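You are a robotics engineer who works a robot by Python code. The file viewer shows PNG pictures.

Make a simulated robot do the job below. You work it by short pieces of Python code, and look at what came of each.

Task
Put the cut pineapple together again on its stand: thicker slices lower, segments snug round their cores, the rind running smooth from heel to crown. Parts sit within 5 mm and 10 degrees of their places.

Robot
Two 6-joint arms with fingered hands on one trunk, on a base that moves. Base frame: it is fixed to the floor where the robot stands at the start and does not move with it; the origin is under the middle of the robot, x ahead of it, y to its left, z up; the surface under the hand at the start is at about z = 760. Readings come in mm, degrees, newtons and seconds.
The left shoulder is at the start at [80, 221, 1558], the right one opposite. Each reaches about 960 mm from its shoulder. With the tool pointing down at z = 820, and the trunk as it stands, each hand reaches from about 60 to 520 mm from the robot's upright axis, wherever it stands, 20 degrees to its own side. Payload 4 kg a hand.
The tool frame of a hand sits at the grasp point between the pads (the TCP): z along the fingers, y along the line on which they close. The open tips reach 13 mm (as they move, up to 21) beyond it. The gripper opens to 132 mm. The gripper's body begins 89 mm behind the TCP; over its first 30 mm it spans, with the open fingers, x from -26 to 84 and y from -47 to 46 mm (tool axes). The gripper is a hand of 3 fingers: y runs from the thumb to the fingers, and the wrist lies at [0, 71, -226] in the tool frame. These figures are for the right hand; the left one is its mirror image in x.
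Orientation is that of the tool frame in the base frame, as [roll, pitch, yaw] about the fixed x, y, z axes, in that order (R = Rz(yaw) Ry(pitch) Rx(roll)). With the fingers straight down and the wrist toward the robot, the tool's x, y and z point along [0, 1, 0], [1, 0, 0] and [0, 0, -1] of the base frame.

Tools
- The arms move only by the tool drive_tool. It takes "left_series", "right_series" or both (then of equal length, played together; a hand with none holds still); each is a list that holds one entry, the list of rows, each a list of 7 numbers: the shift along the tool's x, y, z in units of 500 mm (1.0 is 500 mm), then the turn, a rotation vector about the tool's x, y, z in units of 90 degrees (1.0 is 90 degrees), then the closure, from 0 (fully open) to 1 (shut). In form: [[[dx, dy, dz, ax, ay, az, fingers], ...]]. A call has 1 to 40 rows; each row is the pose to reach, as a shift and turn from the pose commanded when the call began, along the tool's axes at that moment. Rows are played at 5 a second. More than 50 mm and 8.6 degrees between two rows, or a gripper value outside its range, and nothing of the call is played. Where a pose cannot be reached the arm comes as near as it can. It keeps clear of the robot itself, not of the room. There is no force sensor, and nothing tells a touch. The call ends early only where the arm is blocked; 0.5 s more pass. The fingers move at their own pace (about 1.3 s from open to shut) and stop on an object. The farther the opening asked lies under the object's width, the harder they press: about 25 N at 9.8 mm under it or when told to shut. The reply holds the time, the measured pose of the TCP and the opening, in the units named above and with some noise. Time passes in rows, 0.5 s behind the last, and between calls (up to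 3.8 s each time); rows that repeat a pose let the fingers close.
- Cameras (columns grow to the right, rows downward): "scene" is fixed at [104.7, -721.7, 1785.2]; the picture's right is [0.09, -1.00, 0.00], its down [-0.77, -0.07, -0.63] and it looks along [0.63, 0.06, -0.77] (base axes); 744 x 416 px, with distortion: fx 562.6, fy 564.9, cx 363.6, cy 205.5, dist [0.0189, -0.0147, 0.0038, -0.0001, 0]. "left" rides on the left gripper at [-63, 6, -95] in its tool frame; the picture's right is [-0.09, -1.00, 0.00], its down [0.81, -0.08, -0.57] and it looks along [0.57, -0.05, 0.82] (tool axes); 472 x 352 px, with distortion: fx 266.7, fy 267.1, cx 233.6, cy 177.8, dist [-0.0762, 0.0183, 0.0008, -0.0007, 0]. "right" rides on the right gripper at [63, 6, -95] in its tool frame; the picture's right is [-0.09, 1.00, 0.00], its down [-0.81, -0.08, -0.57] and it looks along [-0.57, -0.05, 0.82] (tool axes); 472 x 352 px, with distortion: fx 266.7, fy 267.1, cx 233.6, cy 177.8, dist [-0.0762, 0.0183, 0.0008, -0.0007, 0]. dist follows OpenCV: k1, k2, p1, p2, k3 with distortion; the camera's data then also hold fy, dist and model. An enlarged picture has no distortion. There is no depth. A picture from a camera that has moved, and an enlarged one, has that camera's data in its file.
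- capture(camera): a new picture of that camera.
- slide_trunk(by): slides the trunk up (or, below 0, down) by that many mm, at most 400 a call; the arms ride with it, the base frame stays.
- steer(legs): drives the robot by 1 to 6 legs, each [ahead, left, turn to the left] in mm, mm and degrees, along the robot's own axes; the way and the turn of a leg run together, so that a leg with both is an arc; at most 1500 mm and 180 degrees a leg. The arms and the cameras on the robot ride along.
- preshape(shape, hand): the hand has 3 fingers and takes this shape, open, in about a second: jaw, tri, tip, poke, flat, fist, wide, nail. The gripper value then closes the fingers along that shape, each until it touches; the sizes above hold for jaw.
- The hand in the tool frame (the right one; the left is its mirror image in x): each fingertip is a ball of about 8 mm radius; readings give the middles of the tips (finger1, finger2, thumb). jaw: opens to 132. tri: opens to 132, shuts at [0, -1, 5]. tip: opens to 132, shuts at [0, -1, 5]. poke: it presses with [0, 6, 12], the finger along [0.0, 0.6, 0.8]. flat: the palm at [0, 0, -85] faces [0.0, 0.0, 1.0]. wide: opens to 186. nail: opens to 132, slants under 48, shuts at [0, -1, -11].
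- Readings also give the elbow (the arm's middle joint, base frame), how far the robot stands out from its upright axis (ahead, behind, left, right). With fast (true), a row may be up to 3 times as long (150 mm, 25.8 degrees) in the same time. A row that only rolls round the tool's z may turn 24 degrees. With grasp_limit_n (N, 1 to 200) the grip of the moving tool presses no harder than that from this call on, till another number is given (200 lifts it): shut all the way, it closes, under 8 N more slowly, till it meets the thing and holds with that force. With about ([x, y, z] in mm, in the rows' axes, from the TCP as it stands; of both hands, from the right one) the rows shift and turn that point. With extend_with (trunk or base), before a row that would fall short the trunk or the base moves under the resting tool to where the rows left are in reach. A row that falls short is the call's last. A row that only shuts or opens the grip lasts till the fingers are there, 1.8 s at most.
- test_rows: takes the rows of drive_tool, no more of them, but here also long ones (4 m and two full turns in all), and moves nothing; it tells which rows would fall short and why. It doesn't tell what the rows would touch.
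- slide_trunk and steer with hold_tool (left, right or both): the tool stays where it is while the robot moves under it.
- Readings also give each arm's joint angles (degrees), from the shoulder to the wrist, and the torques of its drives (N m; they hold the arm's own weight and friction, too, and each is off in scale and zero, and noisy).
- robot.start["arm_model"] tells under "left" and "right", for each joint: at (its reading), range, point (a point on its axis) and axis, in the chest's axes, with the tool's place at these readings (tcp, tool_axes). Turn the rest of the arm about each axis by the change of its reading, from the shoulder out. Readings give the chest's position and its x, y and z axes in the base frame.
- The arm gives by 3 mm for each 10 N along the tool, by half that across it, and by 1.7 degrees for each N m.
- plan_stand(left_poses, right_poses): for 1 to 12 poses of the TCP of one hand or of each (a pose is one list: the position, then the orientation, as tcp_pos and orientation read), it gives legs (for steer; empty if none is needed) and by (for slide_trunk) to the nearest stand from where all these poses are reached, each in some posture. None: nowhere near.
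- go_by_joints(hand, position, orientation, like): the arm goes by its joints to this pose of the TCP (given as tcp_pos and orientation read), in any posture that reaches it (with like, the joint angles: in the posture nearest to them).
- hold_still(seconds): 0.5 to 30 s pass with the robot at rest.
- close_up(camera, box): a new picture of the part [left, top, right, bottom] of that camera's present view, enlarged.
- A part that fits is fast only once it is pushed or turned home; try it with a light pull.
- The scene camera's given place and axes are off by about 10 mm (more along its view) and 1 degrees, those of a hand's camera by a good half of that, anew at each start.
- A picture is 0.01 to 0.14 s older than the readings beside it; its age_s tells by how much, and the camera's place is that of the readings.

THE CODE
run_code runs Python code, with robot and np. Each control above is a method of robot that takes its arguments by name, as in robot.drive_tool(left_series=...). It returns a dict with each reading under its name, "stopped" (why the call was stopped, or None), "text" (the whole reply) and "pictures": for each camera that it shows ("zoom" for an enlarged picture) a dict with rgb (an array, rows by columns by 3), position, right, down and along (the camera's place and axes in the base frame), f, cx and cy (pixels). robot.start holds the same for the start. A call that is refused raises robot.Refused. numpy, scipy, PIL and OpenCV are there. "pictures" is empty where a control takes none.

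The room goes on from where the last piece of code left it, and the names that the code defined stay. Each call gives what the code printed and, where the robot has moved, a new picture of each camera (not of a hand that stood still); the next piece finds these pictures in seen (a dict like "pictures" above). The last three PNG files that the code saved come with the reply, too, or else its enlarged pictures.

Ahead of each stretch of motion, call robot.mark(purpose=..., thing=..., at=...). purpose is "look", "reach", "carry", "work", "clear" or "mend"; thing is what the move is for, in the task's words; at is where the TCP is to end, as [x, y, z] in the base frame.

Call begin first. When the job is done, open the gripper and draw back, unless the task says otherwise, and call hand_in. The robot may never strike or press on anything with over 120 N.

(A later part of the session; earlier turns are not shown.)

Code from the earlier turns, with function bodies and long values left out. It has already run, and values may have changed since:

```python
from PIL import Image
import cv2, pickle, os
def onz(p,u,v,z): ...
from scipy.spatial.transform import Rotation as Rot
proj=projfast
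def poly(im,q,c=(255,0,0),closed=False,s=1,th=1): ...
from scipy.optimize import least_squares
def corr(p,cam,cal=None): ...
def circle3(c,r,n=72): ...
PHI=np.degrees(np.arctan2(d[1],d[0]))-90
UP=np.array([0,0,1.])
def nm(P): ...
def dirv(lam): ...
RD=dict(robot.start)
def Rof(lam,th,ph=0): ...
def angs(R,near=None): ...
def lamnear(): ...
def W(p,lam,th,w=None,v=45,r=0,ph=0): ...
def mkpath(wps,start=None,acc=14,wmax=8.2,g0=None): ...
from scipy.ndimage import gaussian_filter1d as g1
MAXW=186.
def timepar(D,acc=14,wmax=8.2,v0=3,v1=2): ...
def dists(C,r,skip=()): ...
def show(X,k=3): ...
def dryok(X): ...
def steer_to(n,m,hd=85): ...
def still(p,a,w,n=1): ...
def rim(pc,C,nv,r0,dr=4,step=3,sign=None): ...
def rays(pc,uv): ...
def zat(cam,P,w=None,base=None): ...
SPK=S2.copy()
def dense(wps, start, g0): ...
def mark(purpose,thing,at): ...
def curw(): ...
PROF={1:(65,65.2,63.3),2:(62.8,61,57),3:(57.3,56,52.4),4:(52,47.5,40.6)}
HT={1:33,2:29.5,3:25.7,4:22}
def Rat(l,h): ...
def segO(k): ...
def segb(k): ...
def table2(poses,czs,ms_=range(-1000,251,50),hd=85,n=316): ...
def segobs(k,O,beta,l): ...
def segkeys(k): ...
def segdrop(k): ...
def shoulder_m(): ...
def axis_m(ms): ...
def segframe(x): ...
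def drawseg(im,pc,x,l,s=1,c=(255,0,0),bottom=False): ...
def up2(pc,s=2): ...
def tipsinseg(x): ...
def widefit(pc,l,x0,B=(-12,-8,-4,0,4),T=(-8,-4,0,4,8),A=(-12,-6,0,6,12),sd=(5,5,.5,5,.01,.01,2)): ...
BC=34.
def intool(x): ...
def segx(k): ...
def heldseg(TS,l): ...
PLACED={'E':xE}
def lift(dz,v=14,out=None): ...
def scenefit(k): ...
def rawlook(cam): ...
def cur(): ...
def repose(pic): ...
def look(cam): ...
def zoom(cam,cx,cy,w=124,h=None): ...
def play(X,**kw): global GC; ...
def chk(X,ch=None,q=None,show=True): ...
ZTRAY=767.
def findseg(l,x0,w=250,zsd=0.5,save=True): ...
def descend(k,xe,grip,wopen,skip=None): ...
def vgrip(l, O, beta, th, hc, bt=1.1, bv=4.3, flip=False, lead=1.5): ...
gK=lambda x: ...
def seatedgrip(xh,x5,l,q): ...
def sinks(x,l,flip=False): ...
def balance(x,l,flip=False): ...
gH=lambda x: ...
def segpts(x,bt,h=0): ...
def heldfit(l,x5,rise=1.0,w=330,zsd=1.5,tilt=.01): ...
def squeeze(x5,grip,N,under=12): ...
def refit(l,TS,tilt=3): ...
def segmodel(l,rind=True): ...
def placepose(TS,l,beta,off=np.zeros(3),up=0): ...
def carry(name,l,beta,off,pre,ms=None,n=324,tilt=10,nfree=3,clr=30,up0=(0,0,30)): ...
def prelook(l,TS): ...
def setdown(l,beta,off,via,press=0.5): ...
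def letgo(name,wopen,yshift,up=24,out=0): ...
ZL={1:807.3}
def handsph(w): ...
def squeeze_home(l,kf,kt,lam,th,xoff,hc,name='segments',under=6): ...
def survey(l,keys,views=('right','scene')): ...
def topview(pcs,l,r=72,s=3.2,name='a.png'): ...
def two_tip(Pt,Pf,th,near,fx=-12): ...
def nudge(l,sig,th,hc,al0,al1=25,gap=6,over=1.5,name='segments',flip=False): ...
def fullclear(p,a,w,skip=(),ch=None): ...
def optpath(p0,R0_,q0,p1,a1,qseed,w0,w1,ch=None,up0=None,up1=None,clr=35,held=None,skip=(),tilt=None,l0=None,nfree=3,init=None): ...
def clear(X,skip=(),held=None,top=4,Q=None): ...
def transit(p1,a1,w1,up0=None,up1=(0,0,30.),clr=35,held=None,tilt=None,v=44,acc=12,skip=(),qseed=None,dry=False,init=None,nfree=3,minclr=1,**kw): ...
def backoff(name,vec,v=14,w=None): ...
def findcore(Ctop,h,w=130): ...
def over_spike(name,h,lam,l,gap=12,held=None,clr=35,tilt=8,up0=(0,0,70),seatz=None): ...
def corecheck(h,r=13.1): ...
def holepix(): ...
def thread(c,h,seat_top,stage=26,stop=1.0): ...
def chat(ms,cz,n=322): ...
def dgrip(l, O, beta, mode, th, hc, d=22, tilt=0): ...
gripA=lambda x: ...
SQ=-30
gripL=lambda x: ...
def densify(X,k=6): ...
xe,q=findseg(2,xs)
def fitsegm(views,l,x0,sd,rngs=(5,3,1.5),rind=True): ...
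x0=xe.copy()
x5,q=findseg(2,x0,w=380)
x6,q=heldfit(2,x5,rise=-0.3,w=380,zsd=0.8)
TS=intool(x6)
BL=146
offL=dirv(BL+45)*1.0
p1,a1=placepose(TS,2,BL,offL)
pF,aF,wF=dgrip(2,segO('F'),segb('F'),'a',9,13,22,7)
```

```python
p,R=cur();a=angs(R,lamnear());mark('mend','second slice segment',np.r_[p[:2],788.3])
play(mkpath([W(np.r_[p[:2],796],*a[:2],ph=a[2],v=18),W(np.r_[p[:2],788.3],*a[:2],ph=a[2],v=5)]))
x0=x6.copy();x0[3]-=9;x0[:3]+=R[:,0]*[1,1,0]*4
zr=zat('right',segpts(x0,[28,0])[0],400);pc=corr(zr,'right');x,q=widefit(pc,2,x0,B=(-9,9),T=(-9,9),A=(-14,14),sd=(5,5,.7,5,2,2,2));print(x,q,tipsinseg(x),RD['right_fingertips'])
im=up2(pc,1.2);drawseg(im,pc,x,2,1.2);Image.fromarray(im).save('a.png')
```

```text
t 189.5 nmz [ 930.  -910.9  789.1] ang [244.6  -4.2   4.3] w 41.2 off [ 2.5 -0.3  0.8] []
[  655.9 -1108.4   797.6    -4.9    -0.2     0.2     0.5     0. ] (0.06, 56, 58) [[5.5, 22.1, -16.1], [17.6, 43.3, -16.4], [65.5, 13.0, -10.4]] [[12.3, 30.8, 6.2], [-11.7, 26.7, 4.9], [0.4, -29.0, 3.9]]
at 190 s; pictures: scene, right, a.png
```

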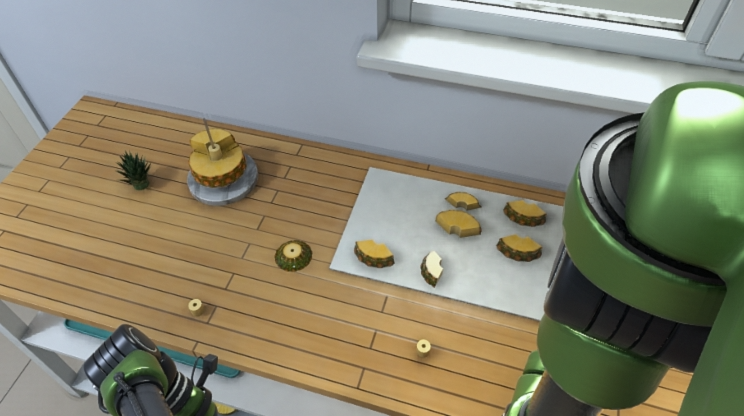

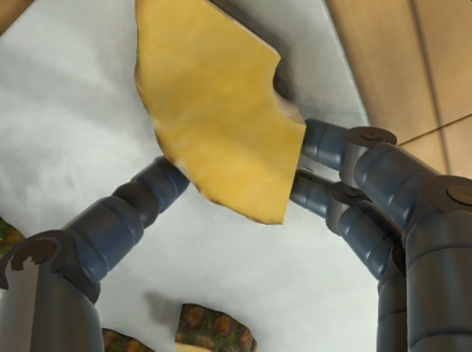

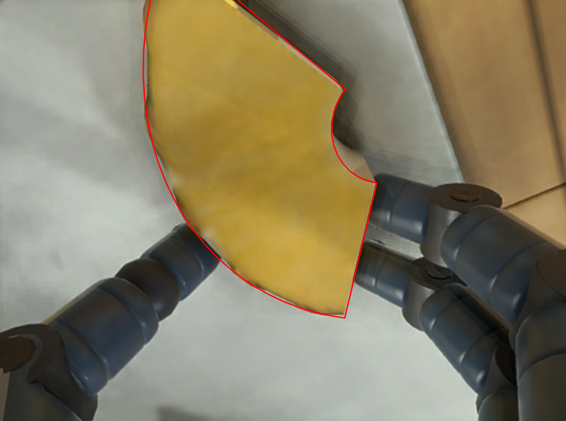

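```python
xL=x.copy();xL[4:]=0
for cz in (1410,1450,1490):
  for th,ti in ((10,0),(10,6),(12,6)):
    p,a,w=dgrip(2,np.r_[xL[:2],ZTRAY],xL[3],'a',th,14 if ti else 19,21,ti);ch=chat(shoulder_m(),cz)
    print(cz,th,ti,fullclear(p,a,w+24,ch=ch)[1:],fullclear(p+[0,0,45],a,w+24,ch=ch)[1:])
for m,d in (('c',25.5),('c',22),('b',25.5)):
  for ex in (24,16):
    p,a,w=dgrip(2,segO('F'),segb('F'),m,4,12,d,7);print(m,d,ex,fullclear(p,a,w+ex,skip=segkeys('F'),ch=chat(-500,1450)))
P={}
for m,b,th,d,ti,off in (('a',146,10,21,6,0),('c',266,4,25.5,7,15)):
    p,a,w=dgrip(2,SPK+[0,0,ZL[2]]+dirv(b)*off,b,m,th,13,d,ti);P[m+'%d/%d'%(b,a[0]%360)+'t%d'%ti]=(p,a)
    S=handsph(w+12);C=p+S[:,:3]@Rof(*a).T;D_=dists(C,S[:,3]);print(m,b,'spike',D_['spike'].min().round(),'core',D_['core'].min().round())
P['Fc']=dgrip(2,segO('F'),segb('F'),'c',4,12,25.5,7)[:2]
table2(P,(1410,1450,1490),range(-600,101,50),n=323)
```

```text
1410 10 0 (618, -15.0) (590, -22.0)
1410 10 6 (597, -11.0) (569, -19.0)
1410 12 6 (601, -11.0) (572, -19.0)
1450 10 0 (644, -7.0) (615, -15.0)
1450 10 6 (624, -4.0) (594, -12.0)
1450 12 6 (628, -4.0) (597, -12.0)
1490 10 0 (672, 1.0) (641, -8.0)
1490 10 6 (653, 4.0) (621, -5.0)
1490 12 6 (656, 3.0) (624, -5.0)
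c 25.5 24 ([(1, 'B0', 12), (4, 'B2', 12), (14, 'B4', 12)], 626, 14.0)
c 25.5 16 ([(4, 'B0', 12), (7, 'B2', 12), (18, 'B4', 12)], 626, 14.0)
c 22 24 ([(4, 'B0', 12), (4, 'B2', 12), (13, 'B4', 12)], 625, 14.0)
c 22 16 ([(6, 'B0', 12), (8, 'B2', 12), (17, 'B4', 12)], 625, 14.0)
b 25.5 24 ([(1, 'B0', 12), (4, 'B1', 12), (16, 'B3', 12)], 653, -3.0)
b 25.5 16 ([(3, 'B0', 12), (8, 'B1', 12), (19, 'B2', 12)], 653, -3.0)
a 146 spike 9.0 core 3.0
c 266 spike 8.0 core -1.0
ms from range(-600, 101, 50) cz (1410, 1450, 1490)
  a146/206t6 ...############ | ...############ | ....###########
  c266/146t7 .......666666## | ........6666### | ..........####.
  Fc       ####11111...... | ####1111....... | ####111........
at 190 s; pictures: none, as the robot has not moved
```

```python
gripL=lambda x:dgrip(2,np.r_[x[:2],ZTRAY],x[3],'c',4,12,25,7)
gp,ga,gw=gripL(xL);p,R=cur();a=np.array(angs(R,lamnear()));print(gp-p,ga,gw)
mark('mend','second slice segment',gp)
X=np.vstack([still(p,a,76,2),timepar(dense([W(gp,*ga[:2],ph=ga[2],w=gw+22,v=8)],np.r_[p,a],1-76/MAXW),acc=8)]);Q,M,E=chk(X)
segobs('L',np.r_[xL[:2],ZTRAY],xL[3],2);clear(X[1:]);segdrop('L');assert E.max()<1;play(X)
x5,q=findseg(2,xL,w=380);print(tipsinseg(x5));print(gripL(x5)[0]-cur()[0],gripL(x5)[1])
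```

```text
[ -6.7 -13.6  -0.8] [235.1  -4.    7. ] 55.17249561054902
plan rows 7 margins [ 14.  55.  44. 136.  63.  14.] err 0.0 elbow 66 lowz 788
   clear table:5@4/6 L0:8@4/12 L1:8@5/6 L3:10@5/6
t 192.3 nmz [ 925.8 -926.   788.1] ang [235.1  -3.9   6.9] w 76.4 off [-0.8 -0.2 -0.1] []
seg [  656.  -1108.1   798.3    -4.3] (0.14, 62, 65) moved [0.  0.3 0.7 0.7]
[[-9.5, 19.5, -20.9], [2.6, 39.8, -21.5], [75.4, -15.7, -8.2]]
[0.9 0.9 0.1] [235.7  -4.    7. ]
at 192 s; pictures: scene, right, a.png
```

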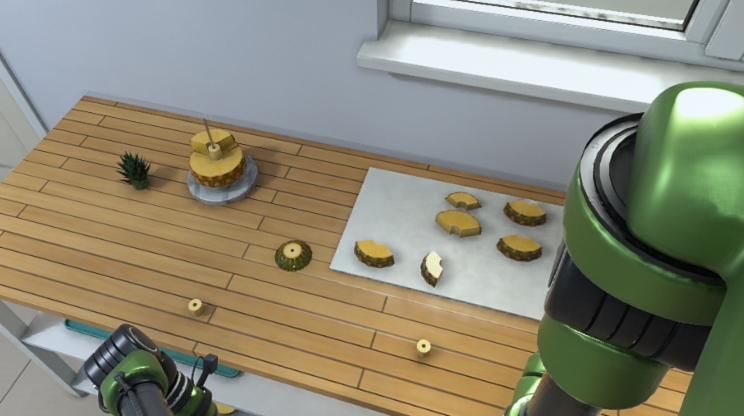

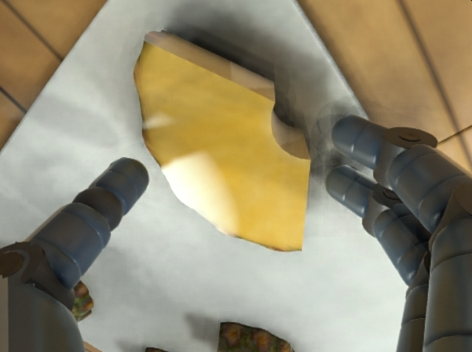

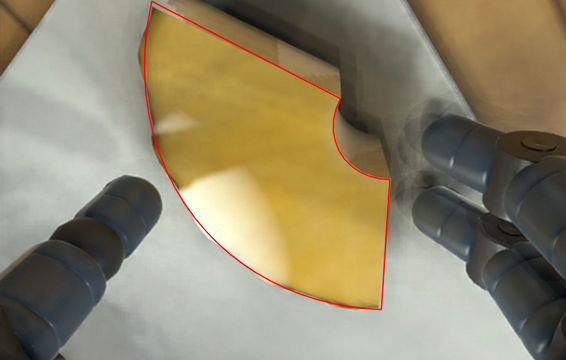

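```python
squeeze(x5,gripL,10,under=14)
x6,q=heldfit(2,x5,rise=-0.6,w=380,zsd=0.8);TS=intool(x6);w6=RD['right_gripper_width']
mark('carry','second slice segment',placepose(TS,2,BL)[0]);play(lift(12,v=10))
x,q,pc=refit(2,TS);print(RD['right_fingertips'],w6,RD['right_gripper_width'])
```

```text
shift [0.9 0.9 0. ] gw 55.2
t 193.7 nmz [ 926.2 -924.9  787.8] ang [235.6  -4.    6.8] w 48.7 off [-0.2  0.1 -0.4] []
[[11.8, 32.0, 5.3], [-12.0, 31.0, 4.6], [0.0, -31.9, 3.4]]
held [  655.9 -1107.9   797.4    -5.5    -0.     -0.      0.1] (0.09, 66, 66) moved along x -0.1 y 0.3 up -0.8 yaw -1.3 tips [[2.6, 13.5, -17.9], [14.9, 33.9, -18.8], [64.0, -6.0, -9.3]]
t 194.6 nmz [ 925.7 -925.1  799.3] ang [235.6  -3.9   6.8] w 48.4 off [-0.5 -0.1 -0.5] []
in hand change (tool) [-0.3  0.1  0.6] yaw,pitch,roll [-0.2 -1.2 -0.3] now tilt [-1.2 -0.2] sq 0.7 (0.07, 64, 64)
[[11.8, 32.0, 5.3], [-12.0, 31.0, 4.6], [0.0, -31.9, 3.4]] 48.7 48.4
at 195 s; pictures: scene, right, a.png
```

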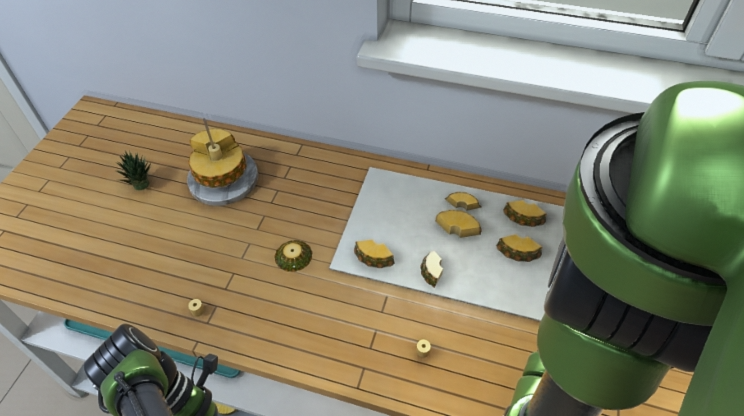

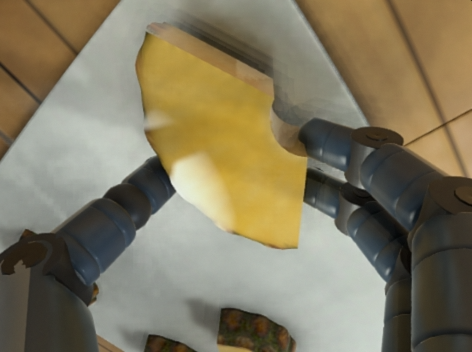

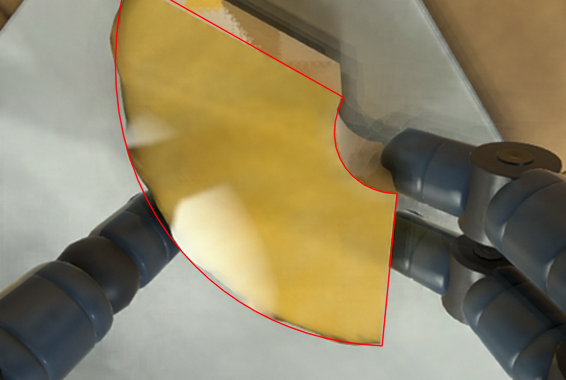

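```python
TS=intool(x);LOFF=-120;offL=dirv(BL+30)*10.5
p1,a1=placepose(TS,2,BL,offL);print(nm(p1),a1,fullclear(p1,a1,48,skip=('stack',),ch=chat(-460,1410)))
mark('carry','second slice segment',p1);play(lift(42,v=16))
x,q,pc=refit(2,TS);print(RD['right_gripper_width']);assert RD['right_gripper_width']>47
steer_to(323,axis_m(-460));x,q,pc=refit(2,TS);print(RD['right_gripper_width'])
pre=dirv(BL+20)*10+UP*13
p2,a2=placepose(TS,2,BL,offL+pre*[1,1,0],pre[2])
X=transit(p2,a2,curw(),up0=(0,0,30),up1=pre/np.linalg.norm(pre)*25,clr=28,held=heldseg(TS,2),tilt=16,nfree=4,v=40,acc=10,dry=True);clear(densify(X),held=heldseg(TS,2))
```

```text
[1000.6  -38.1  860. ] [27.5 -4.3  5.6] ([(-1, 'core', 0), (8, 'spike', 24), (29, 'A0', 0)], 671, 34.0)
t 195.7 nmz [ 925.4 -924.8  841.4] ang [235.6  -3.9   6.8] w 48.4 off [-0.3  0.4  0.2] []
in hand change (tool) [ 0.1 -0.   0.3] yaw,pitch,roll [ 0.1 -0.5  0.4] now tilt [-1.8  0.1] sq 0.8 (0.06, 64, 65)
48.4
base [ 322.9 -522.7] 84.9 t 199.0 None []
in hand change (tool) [ 0.1 -0.2 -0.1] yaw,pitch,roll [0.2 1.1 0.6] now tilt [-0.2  0.5] sq 0.6 (0.05, 63, 65)
48.4
plan rows 31 margins [ 15.  56.  20. 117.   4.  23.] err 0.0 elbow 64 lowz 812
   clear core:8@30/1 spike:12@30/23 stack:13@30/29 A1:20@30/33
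   931,-573,845 235/-4/7 | 1000,-522,835 205/-2/4 | 1059,-409,818 165/-3/4 | 1075,-319,815 125/-5/-0 | 1089,-247,841 85/-7/-3 | 997,-125,908 49/-9/4 | 991,-36,873 27/-4/6
   clear core:8@186/1 spike:12@185/23 stack:13@186/29 A1:20@186/33
at 199 s; pictures: scene, right, left, a.png
```

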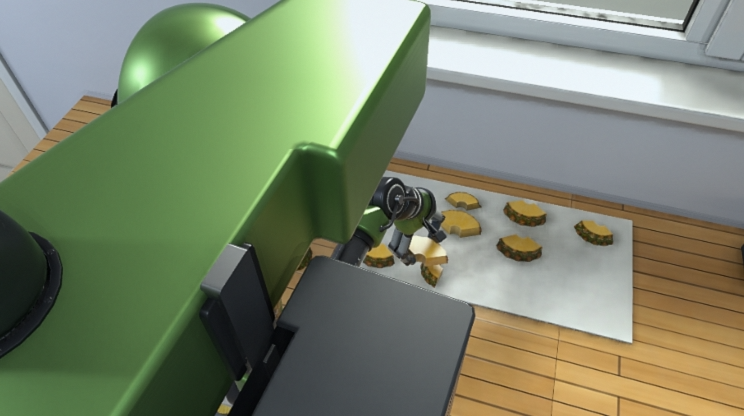

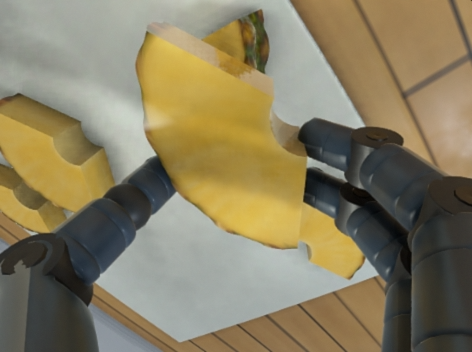

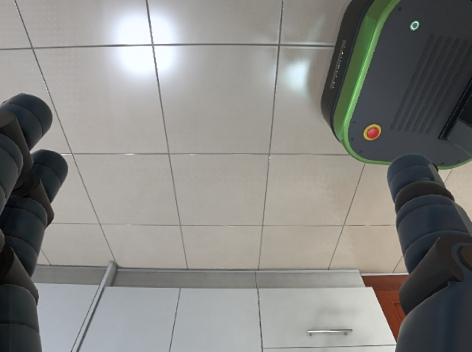

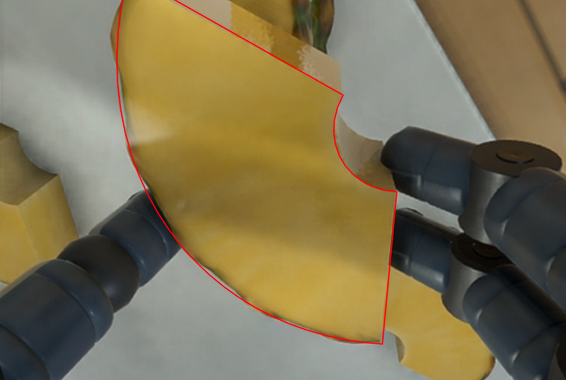

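```python
TS=intool(x);offL=dirv(BL+30)*11
p2,a2=placepose(TS,2,BL,offL+pre*[1,1,0],pre[2])
X=transit(p2,a2,curw(),up0=(0,0,30),up1=pre/np.linalg.norm(pre)*25,clr=28,held=heldseg(TS,2),tilt=16,nfree=4,v=40,acc=10)
x,sp,pc=prelook(2,TS);print(x[:3]-SPK,x[3],RD['right_gripper_width'])
```

```text
plan rows 42 margins [14. 56. 25. 99.  4. 22.] err 0.1 elbow 64 lowz 811
   clear spike:-10@35/29 core:9@41/1 stack:13@41/29 A1:20@37/33
   930,-574,848 235/-4/7 | 1054,-477,919 193/3/-6 | 1044,-234,838 167/-9/-6 | 1076,-219,840 114/1/-6 | 1142,-210,905 60/-11/-8 | 1056,-63,932 16/-6/26
Traceback (most recent call last):
  File "code126", line 3, in <module>
    X=transit(p2,a2,curw(),up0=(0,0,30),up1=pre/np.linalg.norm(pre)*25,clr=28,held=heldseg(TS,2),tilt=16,nfree=4,v=40,acc=10)
  File "code92", line 41, in transit
    assert E.max()<2 and c>=minclr and dryok(X),'path not ok'
           ^^^^^^^^^^^^^^^^^^^^^^^^^^^^^^^^^^^^
AssertionError: path not ok
at 199 s; pictures: none, as the robot has not moved
```

```python
print(X[-1],p2,a2);Q,M,E=chk(X);c=clear(densify(X),held=heldseg(TS,2),top=9);assert c>=7 and E.max()<1 and dryok(X)
play(X)
x,sp,pc=prelook(2,TS);print(x[:3]-SPK,x[3],RD['right_gripper_width'])
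```

```text
[ 957.2 -258.9  873.    27.5   -4.3    5.6    0.8] [ 956.6 -258.7  873.5] [27.2 -4.4  6.9]
plan rows 31 margins [ 15.  56.  20. 117.   4.  23.] err 0.0 elbow 64 lowz 812
   clear core:8@186/1 spike:12@185/23 stack:12@186/33 A1:20@186/33 A3:21@186/33 table:27@84/31 J2:27@30/33 J4:27@31/33 A0:27@186/36
t 206.3 nmz [990.9 -34.6 872.8] ang [27.8 -4.4  5.6] w 47.9 off [ 0.2  1.  -0.2] []
in hand change (tool) [0.8 0.5 0.8] yaw,pitch,roll [-0.7 -0.9  1.2] now tilt [0.3 1.8] sq 1.4 (0.05, 64, 64)
spike lateral [-1.8  6.1]
[-17.6   8.9 881.9] 145.76358469289698 47.9
at 206 s; pictures: scene, right, a.png
```

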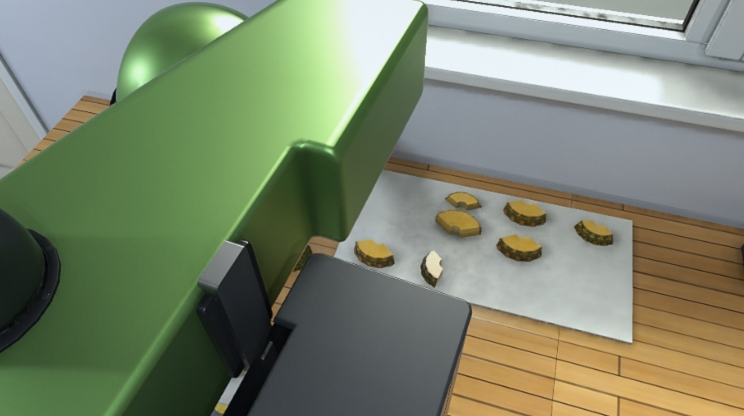

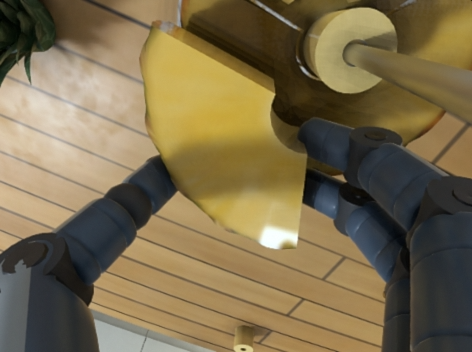

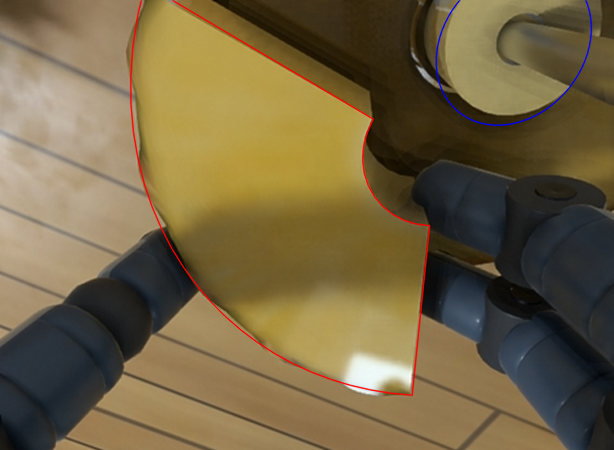

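```python
def coretop(l,r=13.1,pc=None,dr=3):
    C=SPK+[0,0,ZL[l+1]]
    if pc is None: pc=corr(zat('right',C,200),'right')
    for it in range(3):
        E=rim(pc,C,UP,r,dr);P=np.array([onz(pc,u,v,C[2]) for u,v in E[:,1:3]])
        def f(x): e=(np.linalg.norm(P[:,:2]-x,axis=1)-r)/0.3;return np.sign(e)*np.sqrt(np.log1p(e*e))
        s=least_squares(f,C[:2]+1e-3);C=np.r_[s.x,C[2]];dr=max(dr*.6,1)
    im=up2(pc,1);poly(im,proj(pc,circle3(C,r)),(255,0,0));Image.fromarray(im).save('b.png')
    print('core top - SPK',(C-SPK)[:2],'inliers',int((np.abs(s.fun)<.8).sum()),len(P));return (C-SPK)*[1,1,0]
dc=coretop(2)
```

```text
core top - SPK [ 2.  -0.9] inliers 102 120
at 206 s; pictures: b.png
```

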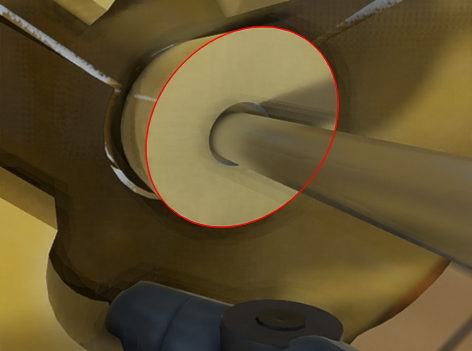

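```python
TS=intool(x);setdown(2,BL,offL+dc,dirv(BL+20)*3+UP*4,press=0.2)
x,q,pc=refit(2,TS);print(x[:3]-SPK-dc,x[3]);dc2=coretop(2);print(RD['right_fingertips'])
```

```text
plan rows 4 margins [ 57.  91.  54. 118.  33.  79.] err 0.1 elbow 215 lowz 860
t 207.7 nmz [1001.   -39.   861.2] ang [27.6 -5.7  6.7] w 47.9 off [-0.4 -0.1  0.9] []
in hand change (tool) [-0.3  0.1  0.2] yaw,pitch,roll [-0.3 -0.5  0.2] now tilt [-0.6  0.3] sq 1.3 (0.06, 60, 64)
[-11.2   2.9 870.2] 145.3919333892587
core top - SPK [ 1.6 -0.7] inliers 103 120
[[12.3, 31.8, 5.3], [-12.3, 30.5, 4.9], [0.0, -31.9, 3.4]]
at 208 s; pictures: scene, right, a.png, b.png
```

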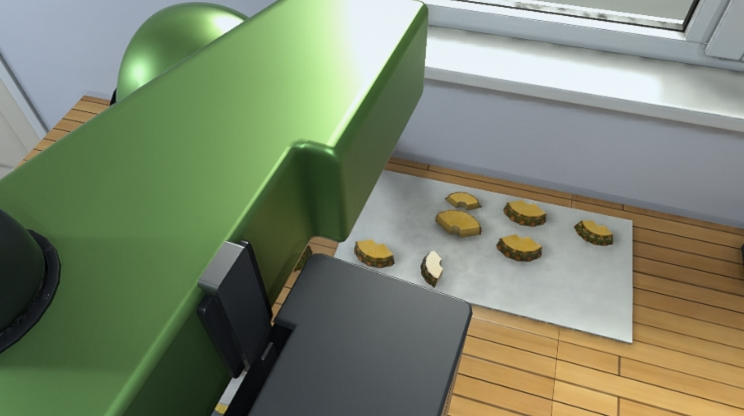

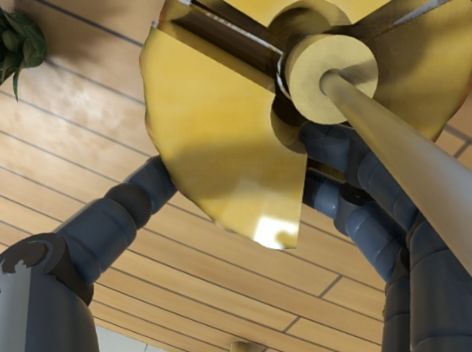

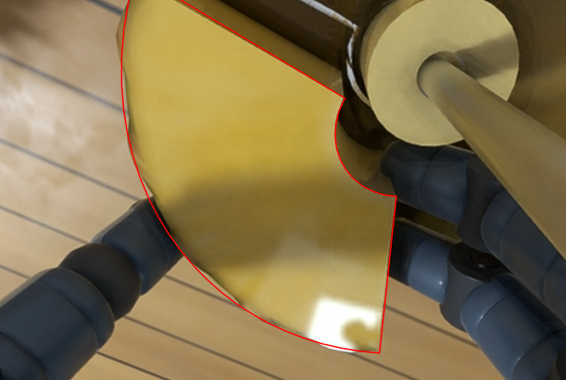

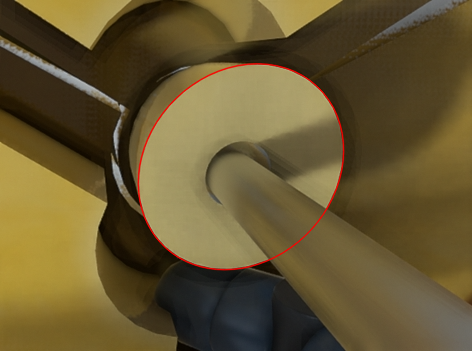

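```python
def thumb_home(l,x,C,wopen,hc,name,over=1.8,ph=2):
    p,R=cur();a=np.array(angs(R,lamnear()));o=(x[:3]-C)*[1,1,0];u=o/np.linalg.norm(o);Rr=Rat(l,hc-1.5)
    G=dirv(x[3])*.57*Rr;t=-G@u+np.sqrt((G@u)**2-G@G+Rr*Rr);nr=(G+u*t)/Rr;B=nr*(Rr+8.3)+UP*(ZL[l]+hc)+C*[1,1,0]
    a2=np.array([a[0],a[1],ph]);tp=Rof(*a2)@np.array([0,-(wopen/2+9),5]);print('push at azimuth',np.degrees(np.arctan2(nr[1],nr[0]))-PHI,'along',np.degrees(np.arctan2(u[1],u[0]))-PHI,'by',np.linalg.norm(o))
    T0=p+R@np.array([0,-(wopen/2+9),5]);T1=B+o+u*5;Tm=(T0+T1)/2;v=(Tm-x[:3])*[1,1,0];Tm=Tm+v/np.linalg.norm(v)*max(0,Rr+8.3+7-np.linalg.norm(v))
    X0=still(p,a,wopen,2)
    X1=timepar(dense([W(Tm-tp,*a2[:2],ph=(ph+a[2])/2,v=10,r=8),W(T1-tp,*a2[:2],ph=ph,v=8,r=3),W(B+u*3-tp,*a2[:2],ph=ph,v=4),W(B-u*over-tp,*a2[:2],ph=ph,v=2)],np.r_[p,a],1-wopen/MAXW),acc=8)
    X=np.vstack([X0,X1]);Q,M,E=chk(X);assert E.max()<1;clear(X,top=5);mark('work',name,X[-1,:3]);return X,u
X,u=thumb_home(2,x,SPK+dc2,70,15,'second slice segment');show(X,1)
play(X)
x0=x.copy();x0[:2]=(SPK+dc2)[:2];x0[4:]=0;x0[2]=ZL[3]
xh,q=findseg(2,x0,w=400);dc3=coretop(2);print(xh[:3]-SPK-dc3,xh[3])
```

```text
push at azimuth 160.7771091789624 along 179.33591266636915 by 11.20762289216554
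plan rows 12 margins [ 56.  91.  54. 118.  31.  78.] err 0.0 elbow 198 lowz 859
   clear spike:-12@8/23 stack:1@0/6 core:2@1/0 A0:31@1/0 A2:35@0/0
   1001,-39,861 28/-6/7 | 1001,-39,861 28/-6/7 | 997,-44,861 28/-6/6 | 990,-52,862 28/-6/4 | 988,-59,860 28/-6/3 | 986,-66,859 28/-6/2 | 989,-68,859 28/-6/2 | 993,-68,859 28/-6/2 | 997,-68,859 28/-6/2 | 1000,-68,859 28/-6/2 | 1002,-68,859 28/-6/2 | 1004,-68,859 28/-6/2
t 211.3 nmz [1003.8  -67.9  858.2] ang [27.8 -5.7  2. ] w 69.0 off [ 0.  -0.2 -0.6] []
seg [1014.3 -292.1  870.   160. ] (0.28, 22, 36) moved [ 5.6 -5.1  0.2 14.6]
core top - SPK [ 1.6 -1.9] inliers 82 104
[  5.7  -3.9 870. ] 159.97481144670869
at 211 s; pictures: scene, right, a.png, b.png
```

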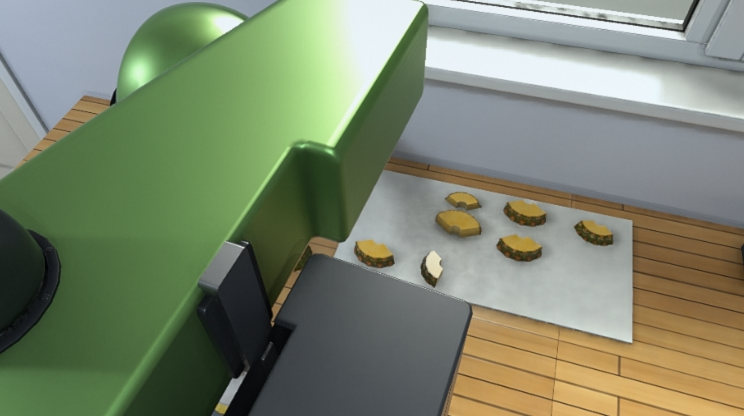

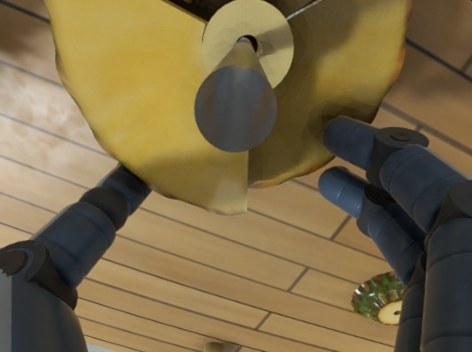

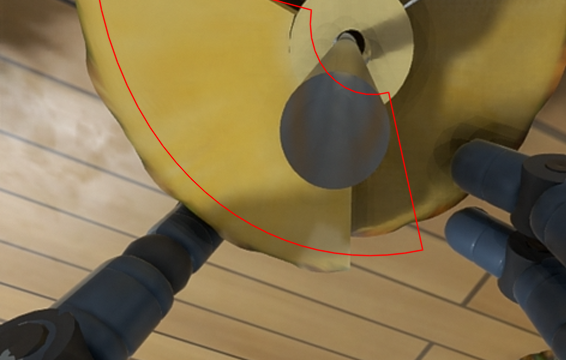

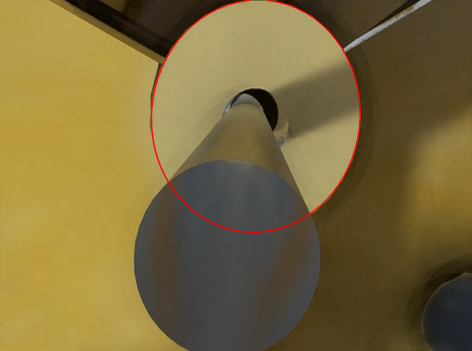

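```python
p,R=cur();a=angs(R,lamnear());mark('clear','second slice segment',p+[0,0,42]+u*10)
X=mkpath([W(p+[0,0,10]+u*1.0,*a[:2],ph=a[2],v=8,r=5),W(p+[0,0,42]+u*10,*a[:2],ph=a[2],v=14)]);Q,M,E=chk(X);clear(X[2:]);assert E.max()<1;play(X)
PLACED['L']=np.r_[(SPK+dc2)[:2],ZL[3],146,0,0,0,0]
pcs=survey(2,['A','L'],views=('right',));dc3=coretop(2)
```

```text
plan rows 5 margins [ 56.  94.  61. 123.  26.  74.] err 0.1 elbow 201 lowz 864
   clear spike:12@0/23 stack:27@0/6 core:30@0/0 A2:53@0/0
t 212.7 nmz [993.7 -68.3 899.7] ang [27.8 -5.8  1.9] w 69.1 off [-0.2 -0.4 -0.5] []
numpy/_core/fromnumeric.py:3860: RuntimeWarning: Mean of empty slice.
  return _methods._mean(a, axis=axis, dtype=dtype,
numpy/_core/_methods.py:144: RuntimeWarning: invalid value encountered in scalar divide
  ret = ret.dtype.type(ret / rcount)
A out 9.7 side 6.3 top 869.8 beta 25.1 CoM off 11.6 (nan, 0, 0)
L out -0.8 side 0.5 top 870.1 beta 145.3 CoM off 1.0 (0.18, 42, 49)
core top - SPK [ 1.1 -0.7] inliers 74 83
at 213 s; pictures: scene, right, a.png, b.png
```

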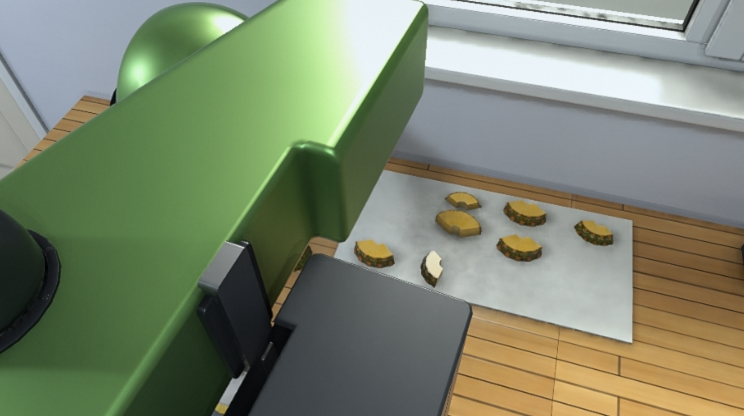

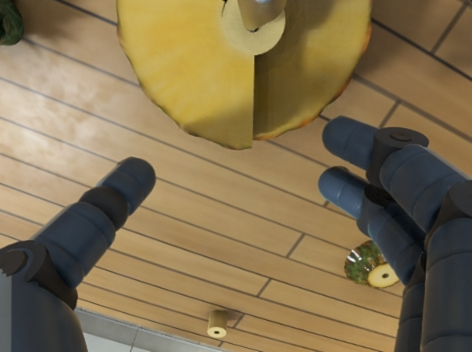

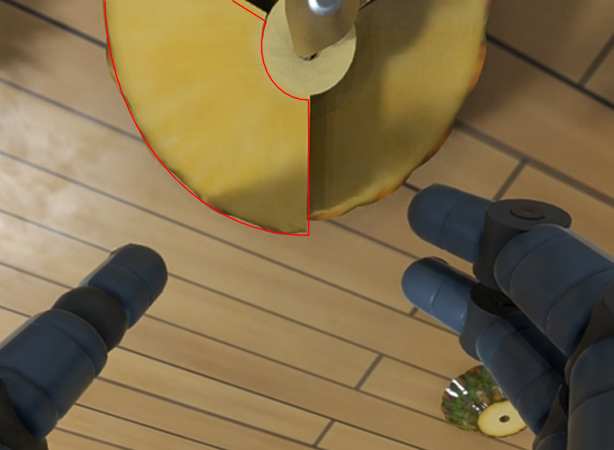

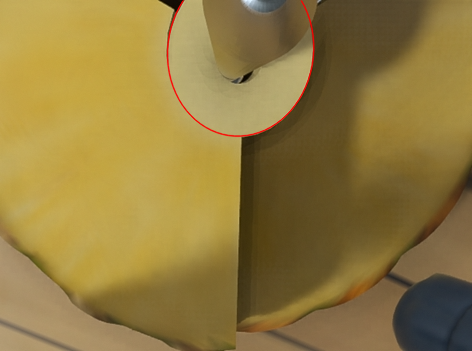

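```python
def safeplay(X,mn=6,held=None,skip=(),first=6,**kw):
    Q,M,E=chk(X);c=clear(densify(X)[first:],held=held,skip=skip,top=5);c2=clear(X[1:],Q=Q[1:],skip=skip,top=1)
    assert E.max()<2 and min(c,c2)>=mn and dryok(X),'path not ok';play(X,**kw)
gripF=lambda x:dgrip(2,np.r_[x[:2],ZTRAY],x[3],'c',4,12,25,7)
xs=segx('F');gp,ga,gw=gripF(xs);print(nm(gp),ga,gw,shoulder_m(),fullclear(gp,ga,gw+20,skip=segkeys('F')),fullclear(gp+[0,0,42],ga,gw+20,skip=segkeys('F')))
X=transit(gp+[0,0,42],ga,gw+20,up0=(*(dirv(200)[:2]*25),12),up1=(0,0,15),clr=30,nfree=4,dry=True);clear(densify(X)[6:])
```

```text
[1058.6 -624.2  788.3] [238.8  -4.    7. ] 55.17249561054902 -464.48452422510854 ([(3, 'B0', 12), (5, 'B2', 12), (16, 'B4', 12)], 601, 9.0) ([(35, 'B0', 12), (36, 'B2', 12), (40, 'B4', 12)], 573, 9.0)
plan rows 31 margins [  9.  75.  60. 123.   4.  15.] err 0.1 elbow 51 lowz 824
   clear F1:19@30/6 F3:20@30/6 F0:23@30/0 L1:25@0/12
   993,-71,903 29/-6/2 | 1026,-130,911 60/-14/-9 | 1055,-231,843 100/-8/-23 | 1063,-331,826 139/1/-23 | 1064,-452,843 177/6/-11 | 1065,-552,837 217/5/1 | 1059,-624,830 239/-4/7
   clear F1:19@180/6 F3:20@179/6 F0:23@180/0 L1:25@1/12
at 213 s; pictures: none, as the robot has not moved
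```

```python
mark('reach','second slice segment',gp);safeplay(X,12)
xe,q=findseg(2,xs);Image.open('a.png').save('b.png');xB,qB=findseg(4,segx('B'),w=200)
def segdist(x,l,P):
    # horizontal distance of a point from a segment's footprint (bottom outline)
    a=np.radians(np.linspace(-60,60,61));Rb=PROF[l][0]+1;t=np.linspace(13.1,Rb,50)
    bt=np.vstack([np.c_[Rb*np.cos(a),Rb*np.sin(a)],np.c_[13.1*np.cos(a),13.1*np.sin(a)],np.c_[t*.5,t*.866],np.c_[t*.5,-t*.866]]);x=x.copy();x[4:]=0
    return np.linalg.norm(segpts(x,bt)[:,:2]-P[:2],axis=1).min()
gp,ga,gw=gripF(xe);Rg=Rof(*ga)
for wo,sh in ((gw+20,0),(gw+18,2),(gw+16,2)):
    T=gp+Rg[:,1]*sh+Rg@[0,-(wo/2+9),5];T2=gp+Rg[:,1]*sh+Rg@[0,-(wo/2+14),-4];print(wo,sh,'thumb to B %.1f'%(segdist(xB,4,T)-8),'link %.1f z %.0f'%(segdist(xB,4,T2)-9,T2[2]),'to F %.1f'%(np.linalg.norm((T-xe[:3])[:2])-8-Rat(2,18)))
print(gp-cur()[0])
```

```text
plan rows 31 margins [  9.  75.  60. 123.   4.  15.] err 0.1 elbow 51 lowz 824
   clear F1:19@180/6 F3:20@179/6 F0:23@180/0 L1:25@1/12 L0:26@0/12
   clear F1:19@29/6
t 219.7 nmz [1057.6 -625.1  831.1] ang [238.6  -3.9   7.1] w 73.2 off [-1.2 -0.7  0.9] []
seg [ 852.  -847.   797.5   -5. ] (0.15, 64, 64) moved [-0.6  0.1  1.  -3.9]
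seg [ 929.2 -865.3  789.3   -0.8] (0.11, 59, 59) moved [-0.4  0.3  0.3  0.6]
75.17249561054902 0 thumb to B 5.8 link 2.5 z 799 to F 9.9
73.17249561054902 2 thumb to B 7.1 link 3.8 z 798 to F 7.1
71.17249561054902 2 thumb to B 7.5 link 4.3 z 798 to F 6.1
[  0.5  -1.7 -42.9]
at 220 s; pictures: scene, right, b.png, a.png
```

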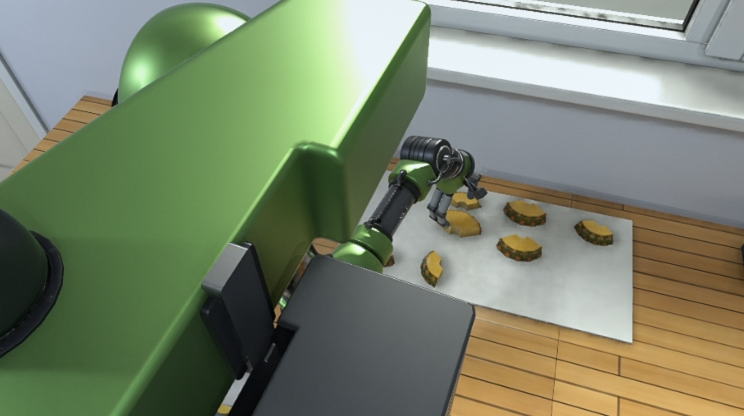

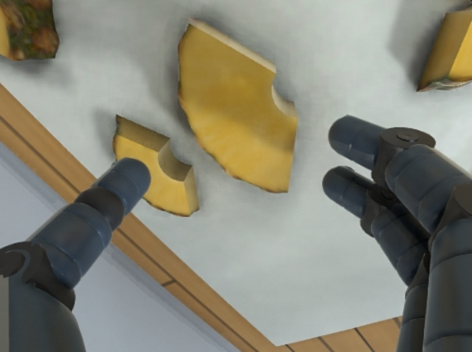

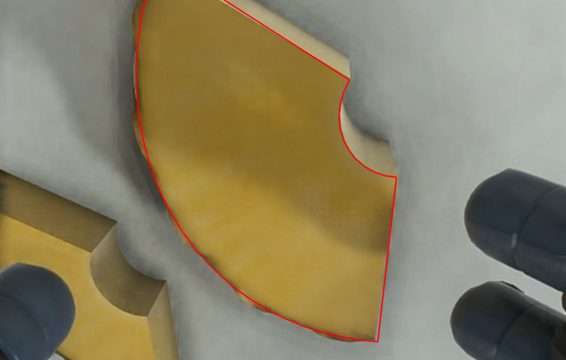

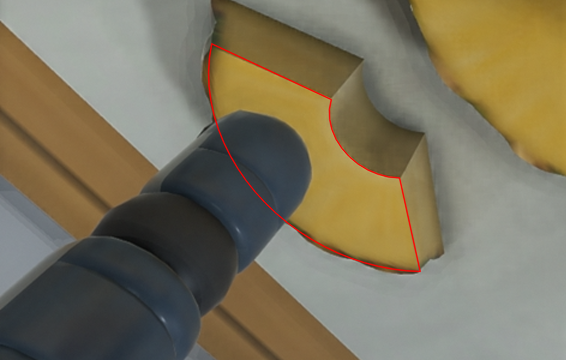

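```python
descend('F',xe,gripF,gw+20)
x5,q=findseg(2,xe,w=380);print(tipsinseg(x5));print(gripF(x5)[0]-cur()[0],gripF(x5)[1])
```

```text
plan rows 5 margins [ 10.  76.  61. 138.  62.  17.] err 0.0 elbow 51 lowz 788
   clear table:5@4/6 B0:7@4/12 B2:7@4/12 B4:16@4/12
t 221.2 nmz [1057.6 -626.3  788.4] ang [235.   -4.    6.9] w 73.2 off [-0.7  0.6  0.1] []
seg [ 851.8 -847.6  797.9   -4.8] (0.11, 63, 66) moved [-0.3 -0.6  0.4  0.2]
[[-9.4, 19.6, -19.2], [2.8, 41.2, -20.8], [75.1, -13.5, -7.6]]
[ 0.5 -1.1 -0.1] [235.2  -4.    7. ]
at 221 s; pictures: scene, right, a.png
```

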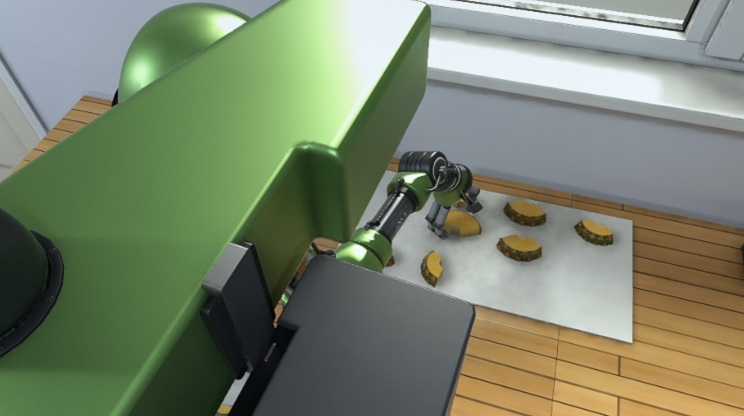

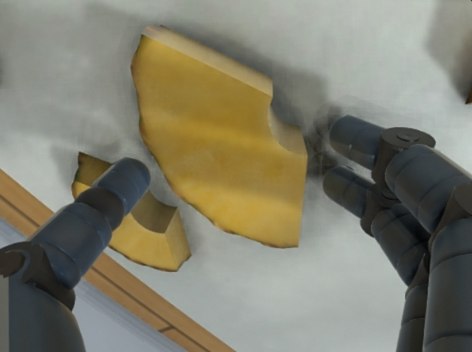

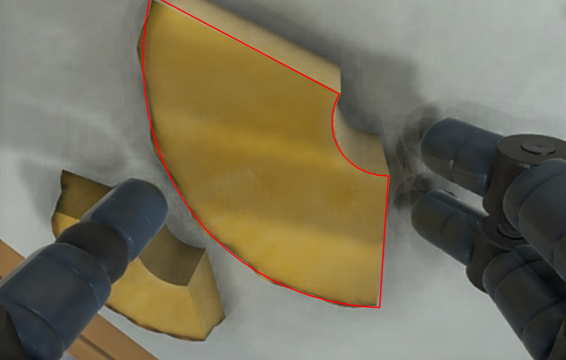

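```python
squeeze(x5,gripF,10,under=14)
x6,q=heldfit(2,x5,rise=-0.5,w=380,zsd=0.8);TS=intool(x6);w6=RD['right_gripper_width'];segdrop('F')
BF=266;LOFF=-120;offF=dirv(BF-30)*20+dirv(BF+60)*6.5
mark('carry','second slice segment',placepose(TS,2,BF,offF)[0]);play(lift(12,v=10))
x,q,pc=refit(2,TS);print(RD['right_fingertips'],w6,RD['right_gripper_width'])
p1,a1=placepose(TS,2,BF,offF);print(nm(p1),a1)
for cz in (1410,1450):
  for ms in (-50,0,50,100): print(cz,ms,fullclear(p1,a1,48,skip=('stack',),ch=chat(ms,cz)),fullclear(p1+[0,0,35],a1,60,skip=('stack',),ch=chat(ms,cz))[1:])
```

```text
shift [ 0.5 -1.1 -0. ] gw 55.2
t 222.5 nmz [1057.9 -626.8  788.3] ang [235.1  -4.1   6.8] w 49.0 off [-0.2  0.5 -0.1] []
[[11.8, 33.1, 4.9], [-12.0, 31.9, 5.0], [-0.6, -33.5, 3.8]]
held [ 852.  -846.7  798.    -6.3   -0.    -0.     0.8] (0.05, 66, 66) moved along x -0.8 y 0.4 up 0.1 yaw -1.5 tips [[1.3, 13.7, -17.6], [13.7, 34.0, -19.3], [65.5, -6.4, -9.5]]
t 223.3 nmz [1057.6 -627.   799.3] ang [235.1  -4.    6.8] w 49.0 off [-0.3 -0.2 -1. ] []
in hand change (tool) [ 0.1 -0.1  0.2] yaw,pitch,roll [-0.  -0.1  0.9] now tilt [-0.2  0.9] sq 0.8 (0.05, 65, 65)
[[12.3, 32.3, 4.9], [-12.0, 31.9, 5.0], [-0.5, -32.0, 4.0]] 49.0 49.0
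[1046.6 -107.3  860.1] [147.4  -4.1   6.8]
1410 -50 ([(-4, 'core', 2), (1, 'A2', 9), (1, 'A4', 9)], 653, -3.0) (636, -7.0)
1410 0 ([(-4, 'core', 2), (1, 'A2', 9), (1, 'A4', 9)], 654, 0.0) (637, -4.0)
1410 50 ([(-4, 'core', 2), (1, 'A2', 9), (1, 'A4', 9)], 659, 4.0) (641, 0.0)
1410 100 ([(-4, 'core', 2), (1, 'A2', 9), (1, 'A4', 9)], 667, 9.0) (650, 4.0)
1450 -50 ([(-4, 'core', 2), (1, 'A2', 9), (1, 'A4', 9)], 675, 3.0) (656, -2.0)
1450 0 ([(-4, 'core', 2), (1, 'A2', 9), (1, 'A4', 9)], 675, 6.0) (657, 1.0)
1450 50 ([(-4, 'core', 2), (1, 'A2', 9), (1, 'A4', 9)], 680, 10.0) (661, 5.0)
1450 100 ([(-4, 'core', 2), (1, 'A2', 9), (1, 'A4', 9)], 688, 9.0) (669, 9.0)
at 223 s; pictures: scene, right, a.png
```

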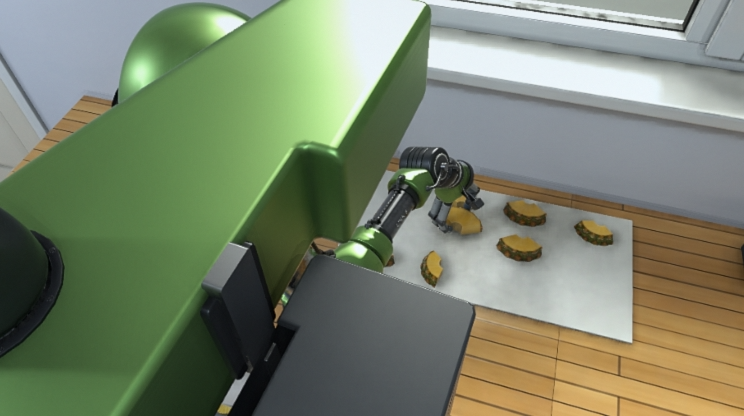

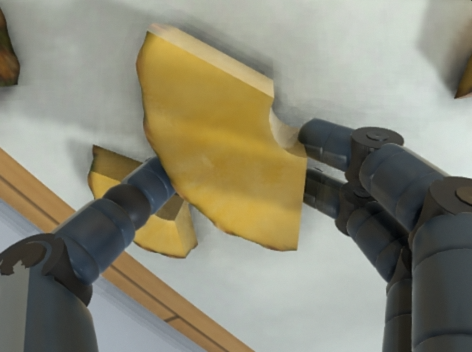

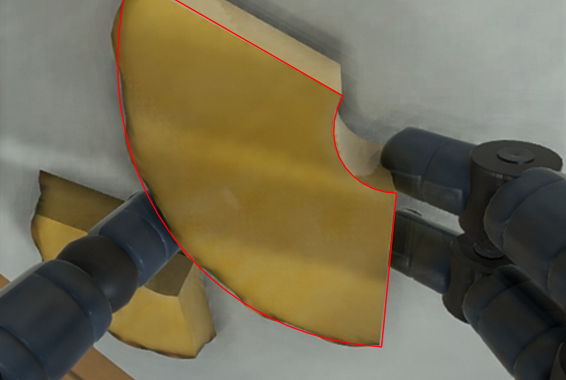

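```python
def finespheres(w):
    S=handsph(w).copy();o=[]
    for f in range(3):
        c=S[6*f:6*f+6].copy();c[:3,3]=(8.2,8.8,9.5)
        for i in range(5): o+= [c[i]+(c[i+1]-c[i])*t for t in np.arange(0,1,.2)]
    return np.array(o)
def prismdist(x,l,C,r):
    # distance of spheres to a placed segment (sector prism with sloped rind)
    x=x.copy();x[4:]=0;B=(C-x[:3])@segframe(x);rad=np.hypot(B[:,0],B[:,1]);h=np.clip(B[:,2]+HT[l],0,HT[l])
    f1=B[:,1]*.5-B[:,0]*.866;f2=-B[:,1]*.5-B[:,0]*.866;dh=np.maximum(np.maximum(f1,f2),np.maximum(rad-Rat(l,h),13.1-rad));dz=B[:,2]
    return np.hypot(np.maximum(dh,0),np.maximum(dz,0))+np.minimum(np.maximum(dh,dz),0)-r
def fineclear(p,a,w,l,keys,core=None):
    S=finespheres(w);C=p+S[:,:3]@Rof(*a).T;o={k:round(float(prismdist(PLACED[k],l,C,S[:,3]).min()),1) for k in keys}
    c=SPK if core is None else core;dh=np.hypot(*(C-c)[:,:2].T)-13.1;dz=C[:,2]-ZL[l+1];o['core']=round(float((np.hypot(np.maximum(dh,0),np.maximum(dz,0))+np.minimum(np.maximum(dh,dz),0)-S[:,3]).min()),1)
    o['floor']=round(float((C[:,2]-S[:,3]).min()-ZL[l]),1);H=handsph(w);o['spike']=round(float(dists(p+H[:,:3]@Rof(*a).T,H[:,3])['spike'].min()),1);return o
def tippose(TS,l,beta,off,tip,up=0):
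    p,a=placepose(TS,l,beta,off,up);nrm=dirv(beta-30);piv=SPK+nrm*(PROF[l][0]-.5)+[0,0,ZL[l]+up]
    Rt=Rot.from_rotvec(np.cross(UP,nrm)*np.radians(tip)).as_matrix();return piv+Rt@(p-piv),np.array(angs(Rt@Rof(*a),a[0]))
TS=intool(x)
for tip,pp,ox in ((0,21.5,10.5),(6,15.5,10),(7,15.5,9),(7,14,9),(9,13,8.5)):
    off=dirv(BF-30)*pp+dirv(BF+60)*ox;p1,a1=tippose(TS,2,BF,off,tip);print(tip,pp,ox,a1,'CoM %.1f'%np.linalg.norm(off+dirv(BF)*34.7),fineclear(p1,a1,49,2,'AL'),fineclear(p1-Rof(*a1)[:,1]*3,a1,63,2,'AL'))
    print('   ',[fullclear(p1+[0,0,35],a1,49,skip=('stack',),ch=chat(ms,1410))[1:] for ms in (0,50,100)])
```

```text
0 21.5 10.5 [147.4  -4.9   7.1] CoM 58.6 {'A': 0.9, 'L': 11.0, 'core': 1.4, 'floor': 1.5, 'spike': 10.3} {'A': 1.1, 'L': 11.0, 'core': 1.4, 'floor': 1.0, 'spike': 10.1}
    [(643, -4.0), (647, 0.0), (656, 5.0)]
6 15.5 10 [147.9  -4.8   1.1] CoM 53.1 {'A': 2.2, 'L': 10.8, 'core': 1.1, 'floor': 7.0, 'spike': 9.4} {'A': 1.4, 'L': 10.4, 'core': 0.9, 'floor': 6.9, 'spike': 9.4}
    [(629, -3.0), (635, 1.0), (645, 5.0)]
7 15.5 9 [148.   -4.7   0.1] CoM 52.6 {'A': 3.2, 'L': 10.5, 'core': 0.3, 'floor': 7.9, 'spike': 8.5} {'A': 2.4, 'L': 10.0, 'core': -0.0, 'floor': 7.9, 'spike': 8.4}
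    [(625, -3.0), (632, 1.0), (642, 5.0)]
7 14 9 [148.   -4.7   0.1] CoM 51.3 {'A': 2.0, 'L': 9.8, 'core': 0.1, 'floor': 8.1, 'spike': 8.4} {'A': 1.1, 'L': 9.4, 'core': -0.2, 'floor': 8.1, 'spike': 8.4}
    [(626, -3.0), (632, 1.0), (643, 5.0)]
9 13 8.5 [148.2  -4.7  -1.9] CoM 50.2 {'A': 3.1, 'L': 10.2, 'core': -0.2, 'floor': 8.8, 'spike': 7.9} {'A': 2.3, 'L': 9.5, 'core': -0.6, 'floor': 8.5, 'spike': 7.9}
    [(621, -3.0), (628, 1.0), (639, 5.0)]
at 223 s; pictures: none, as the robot has not moved
```

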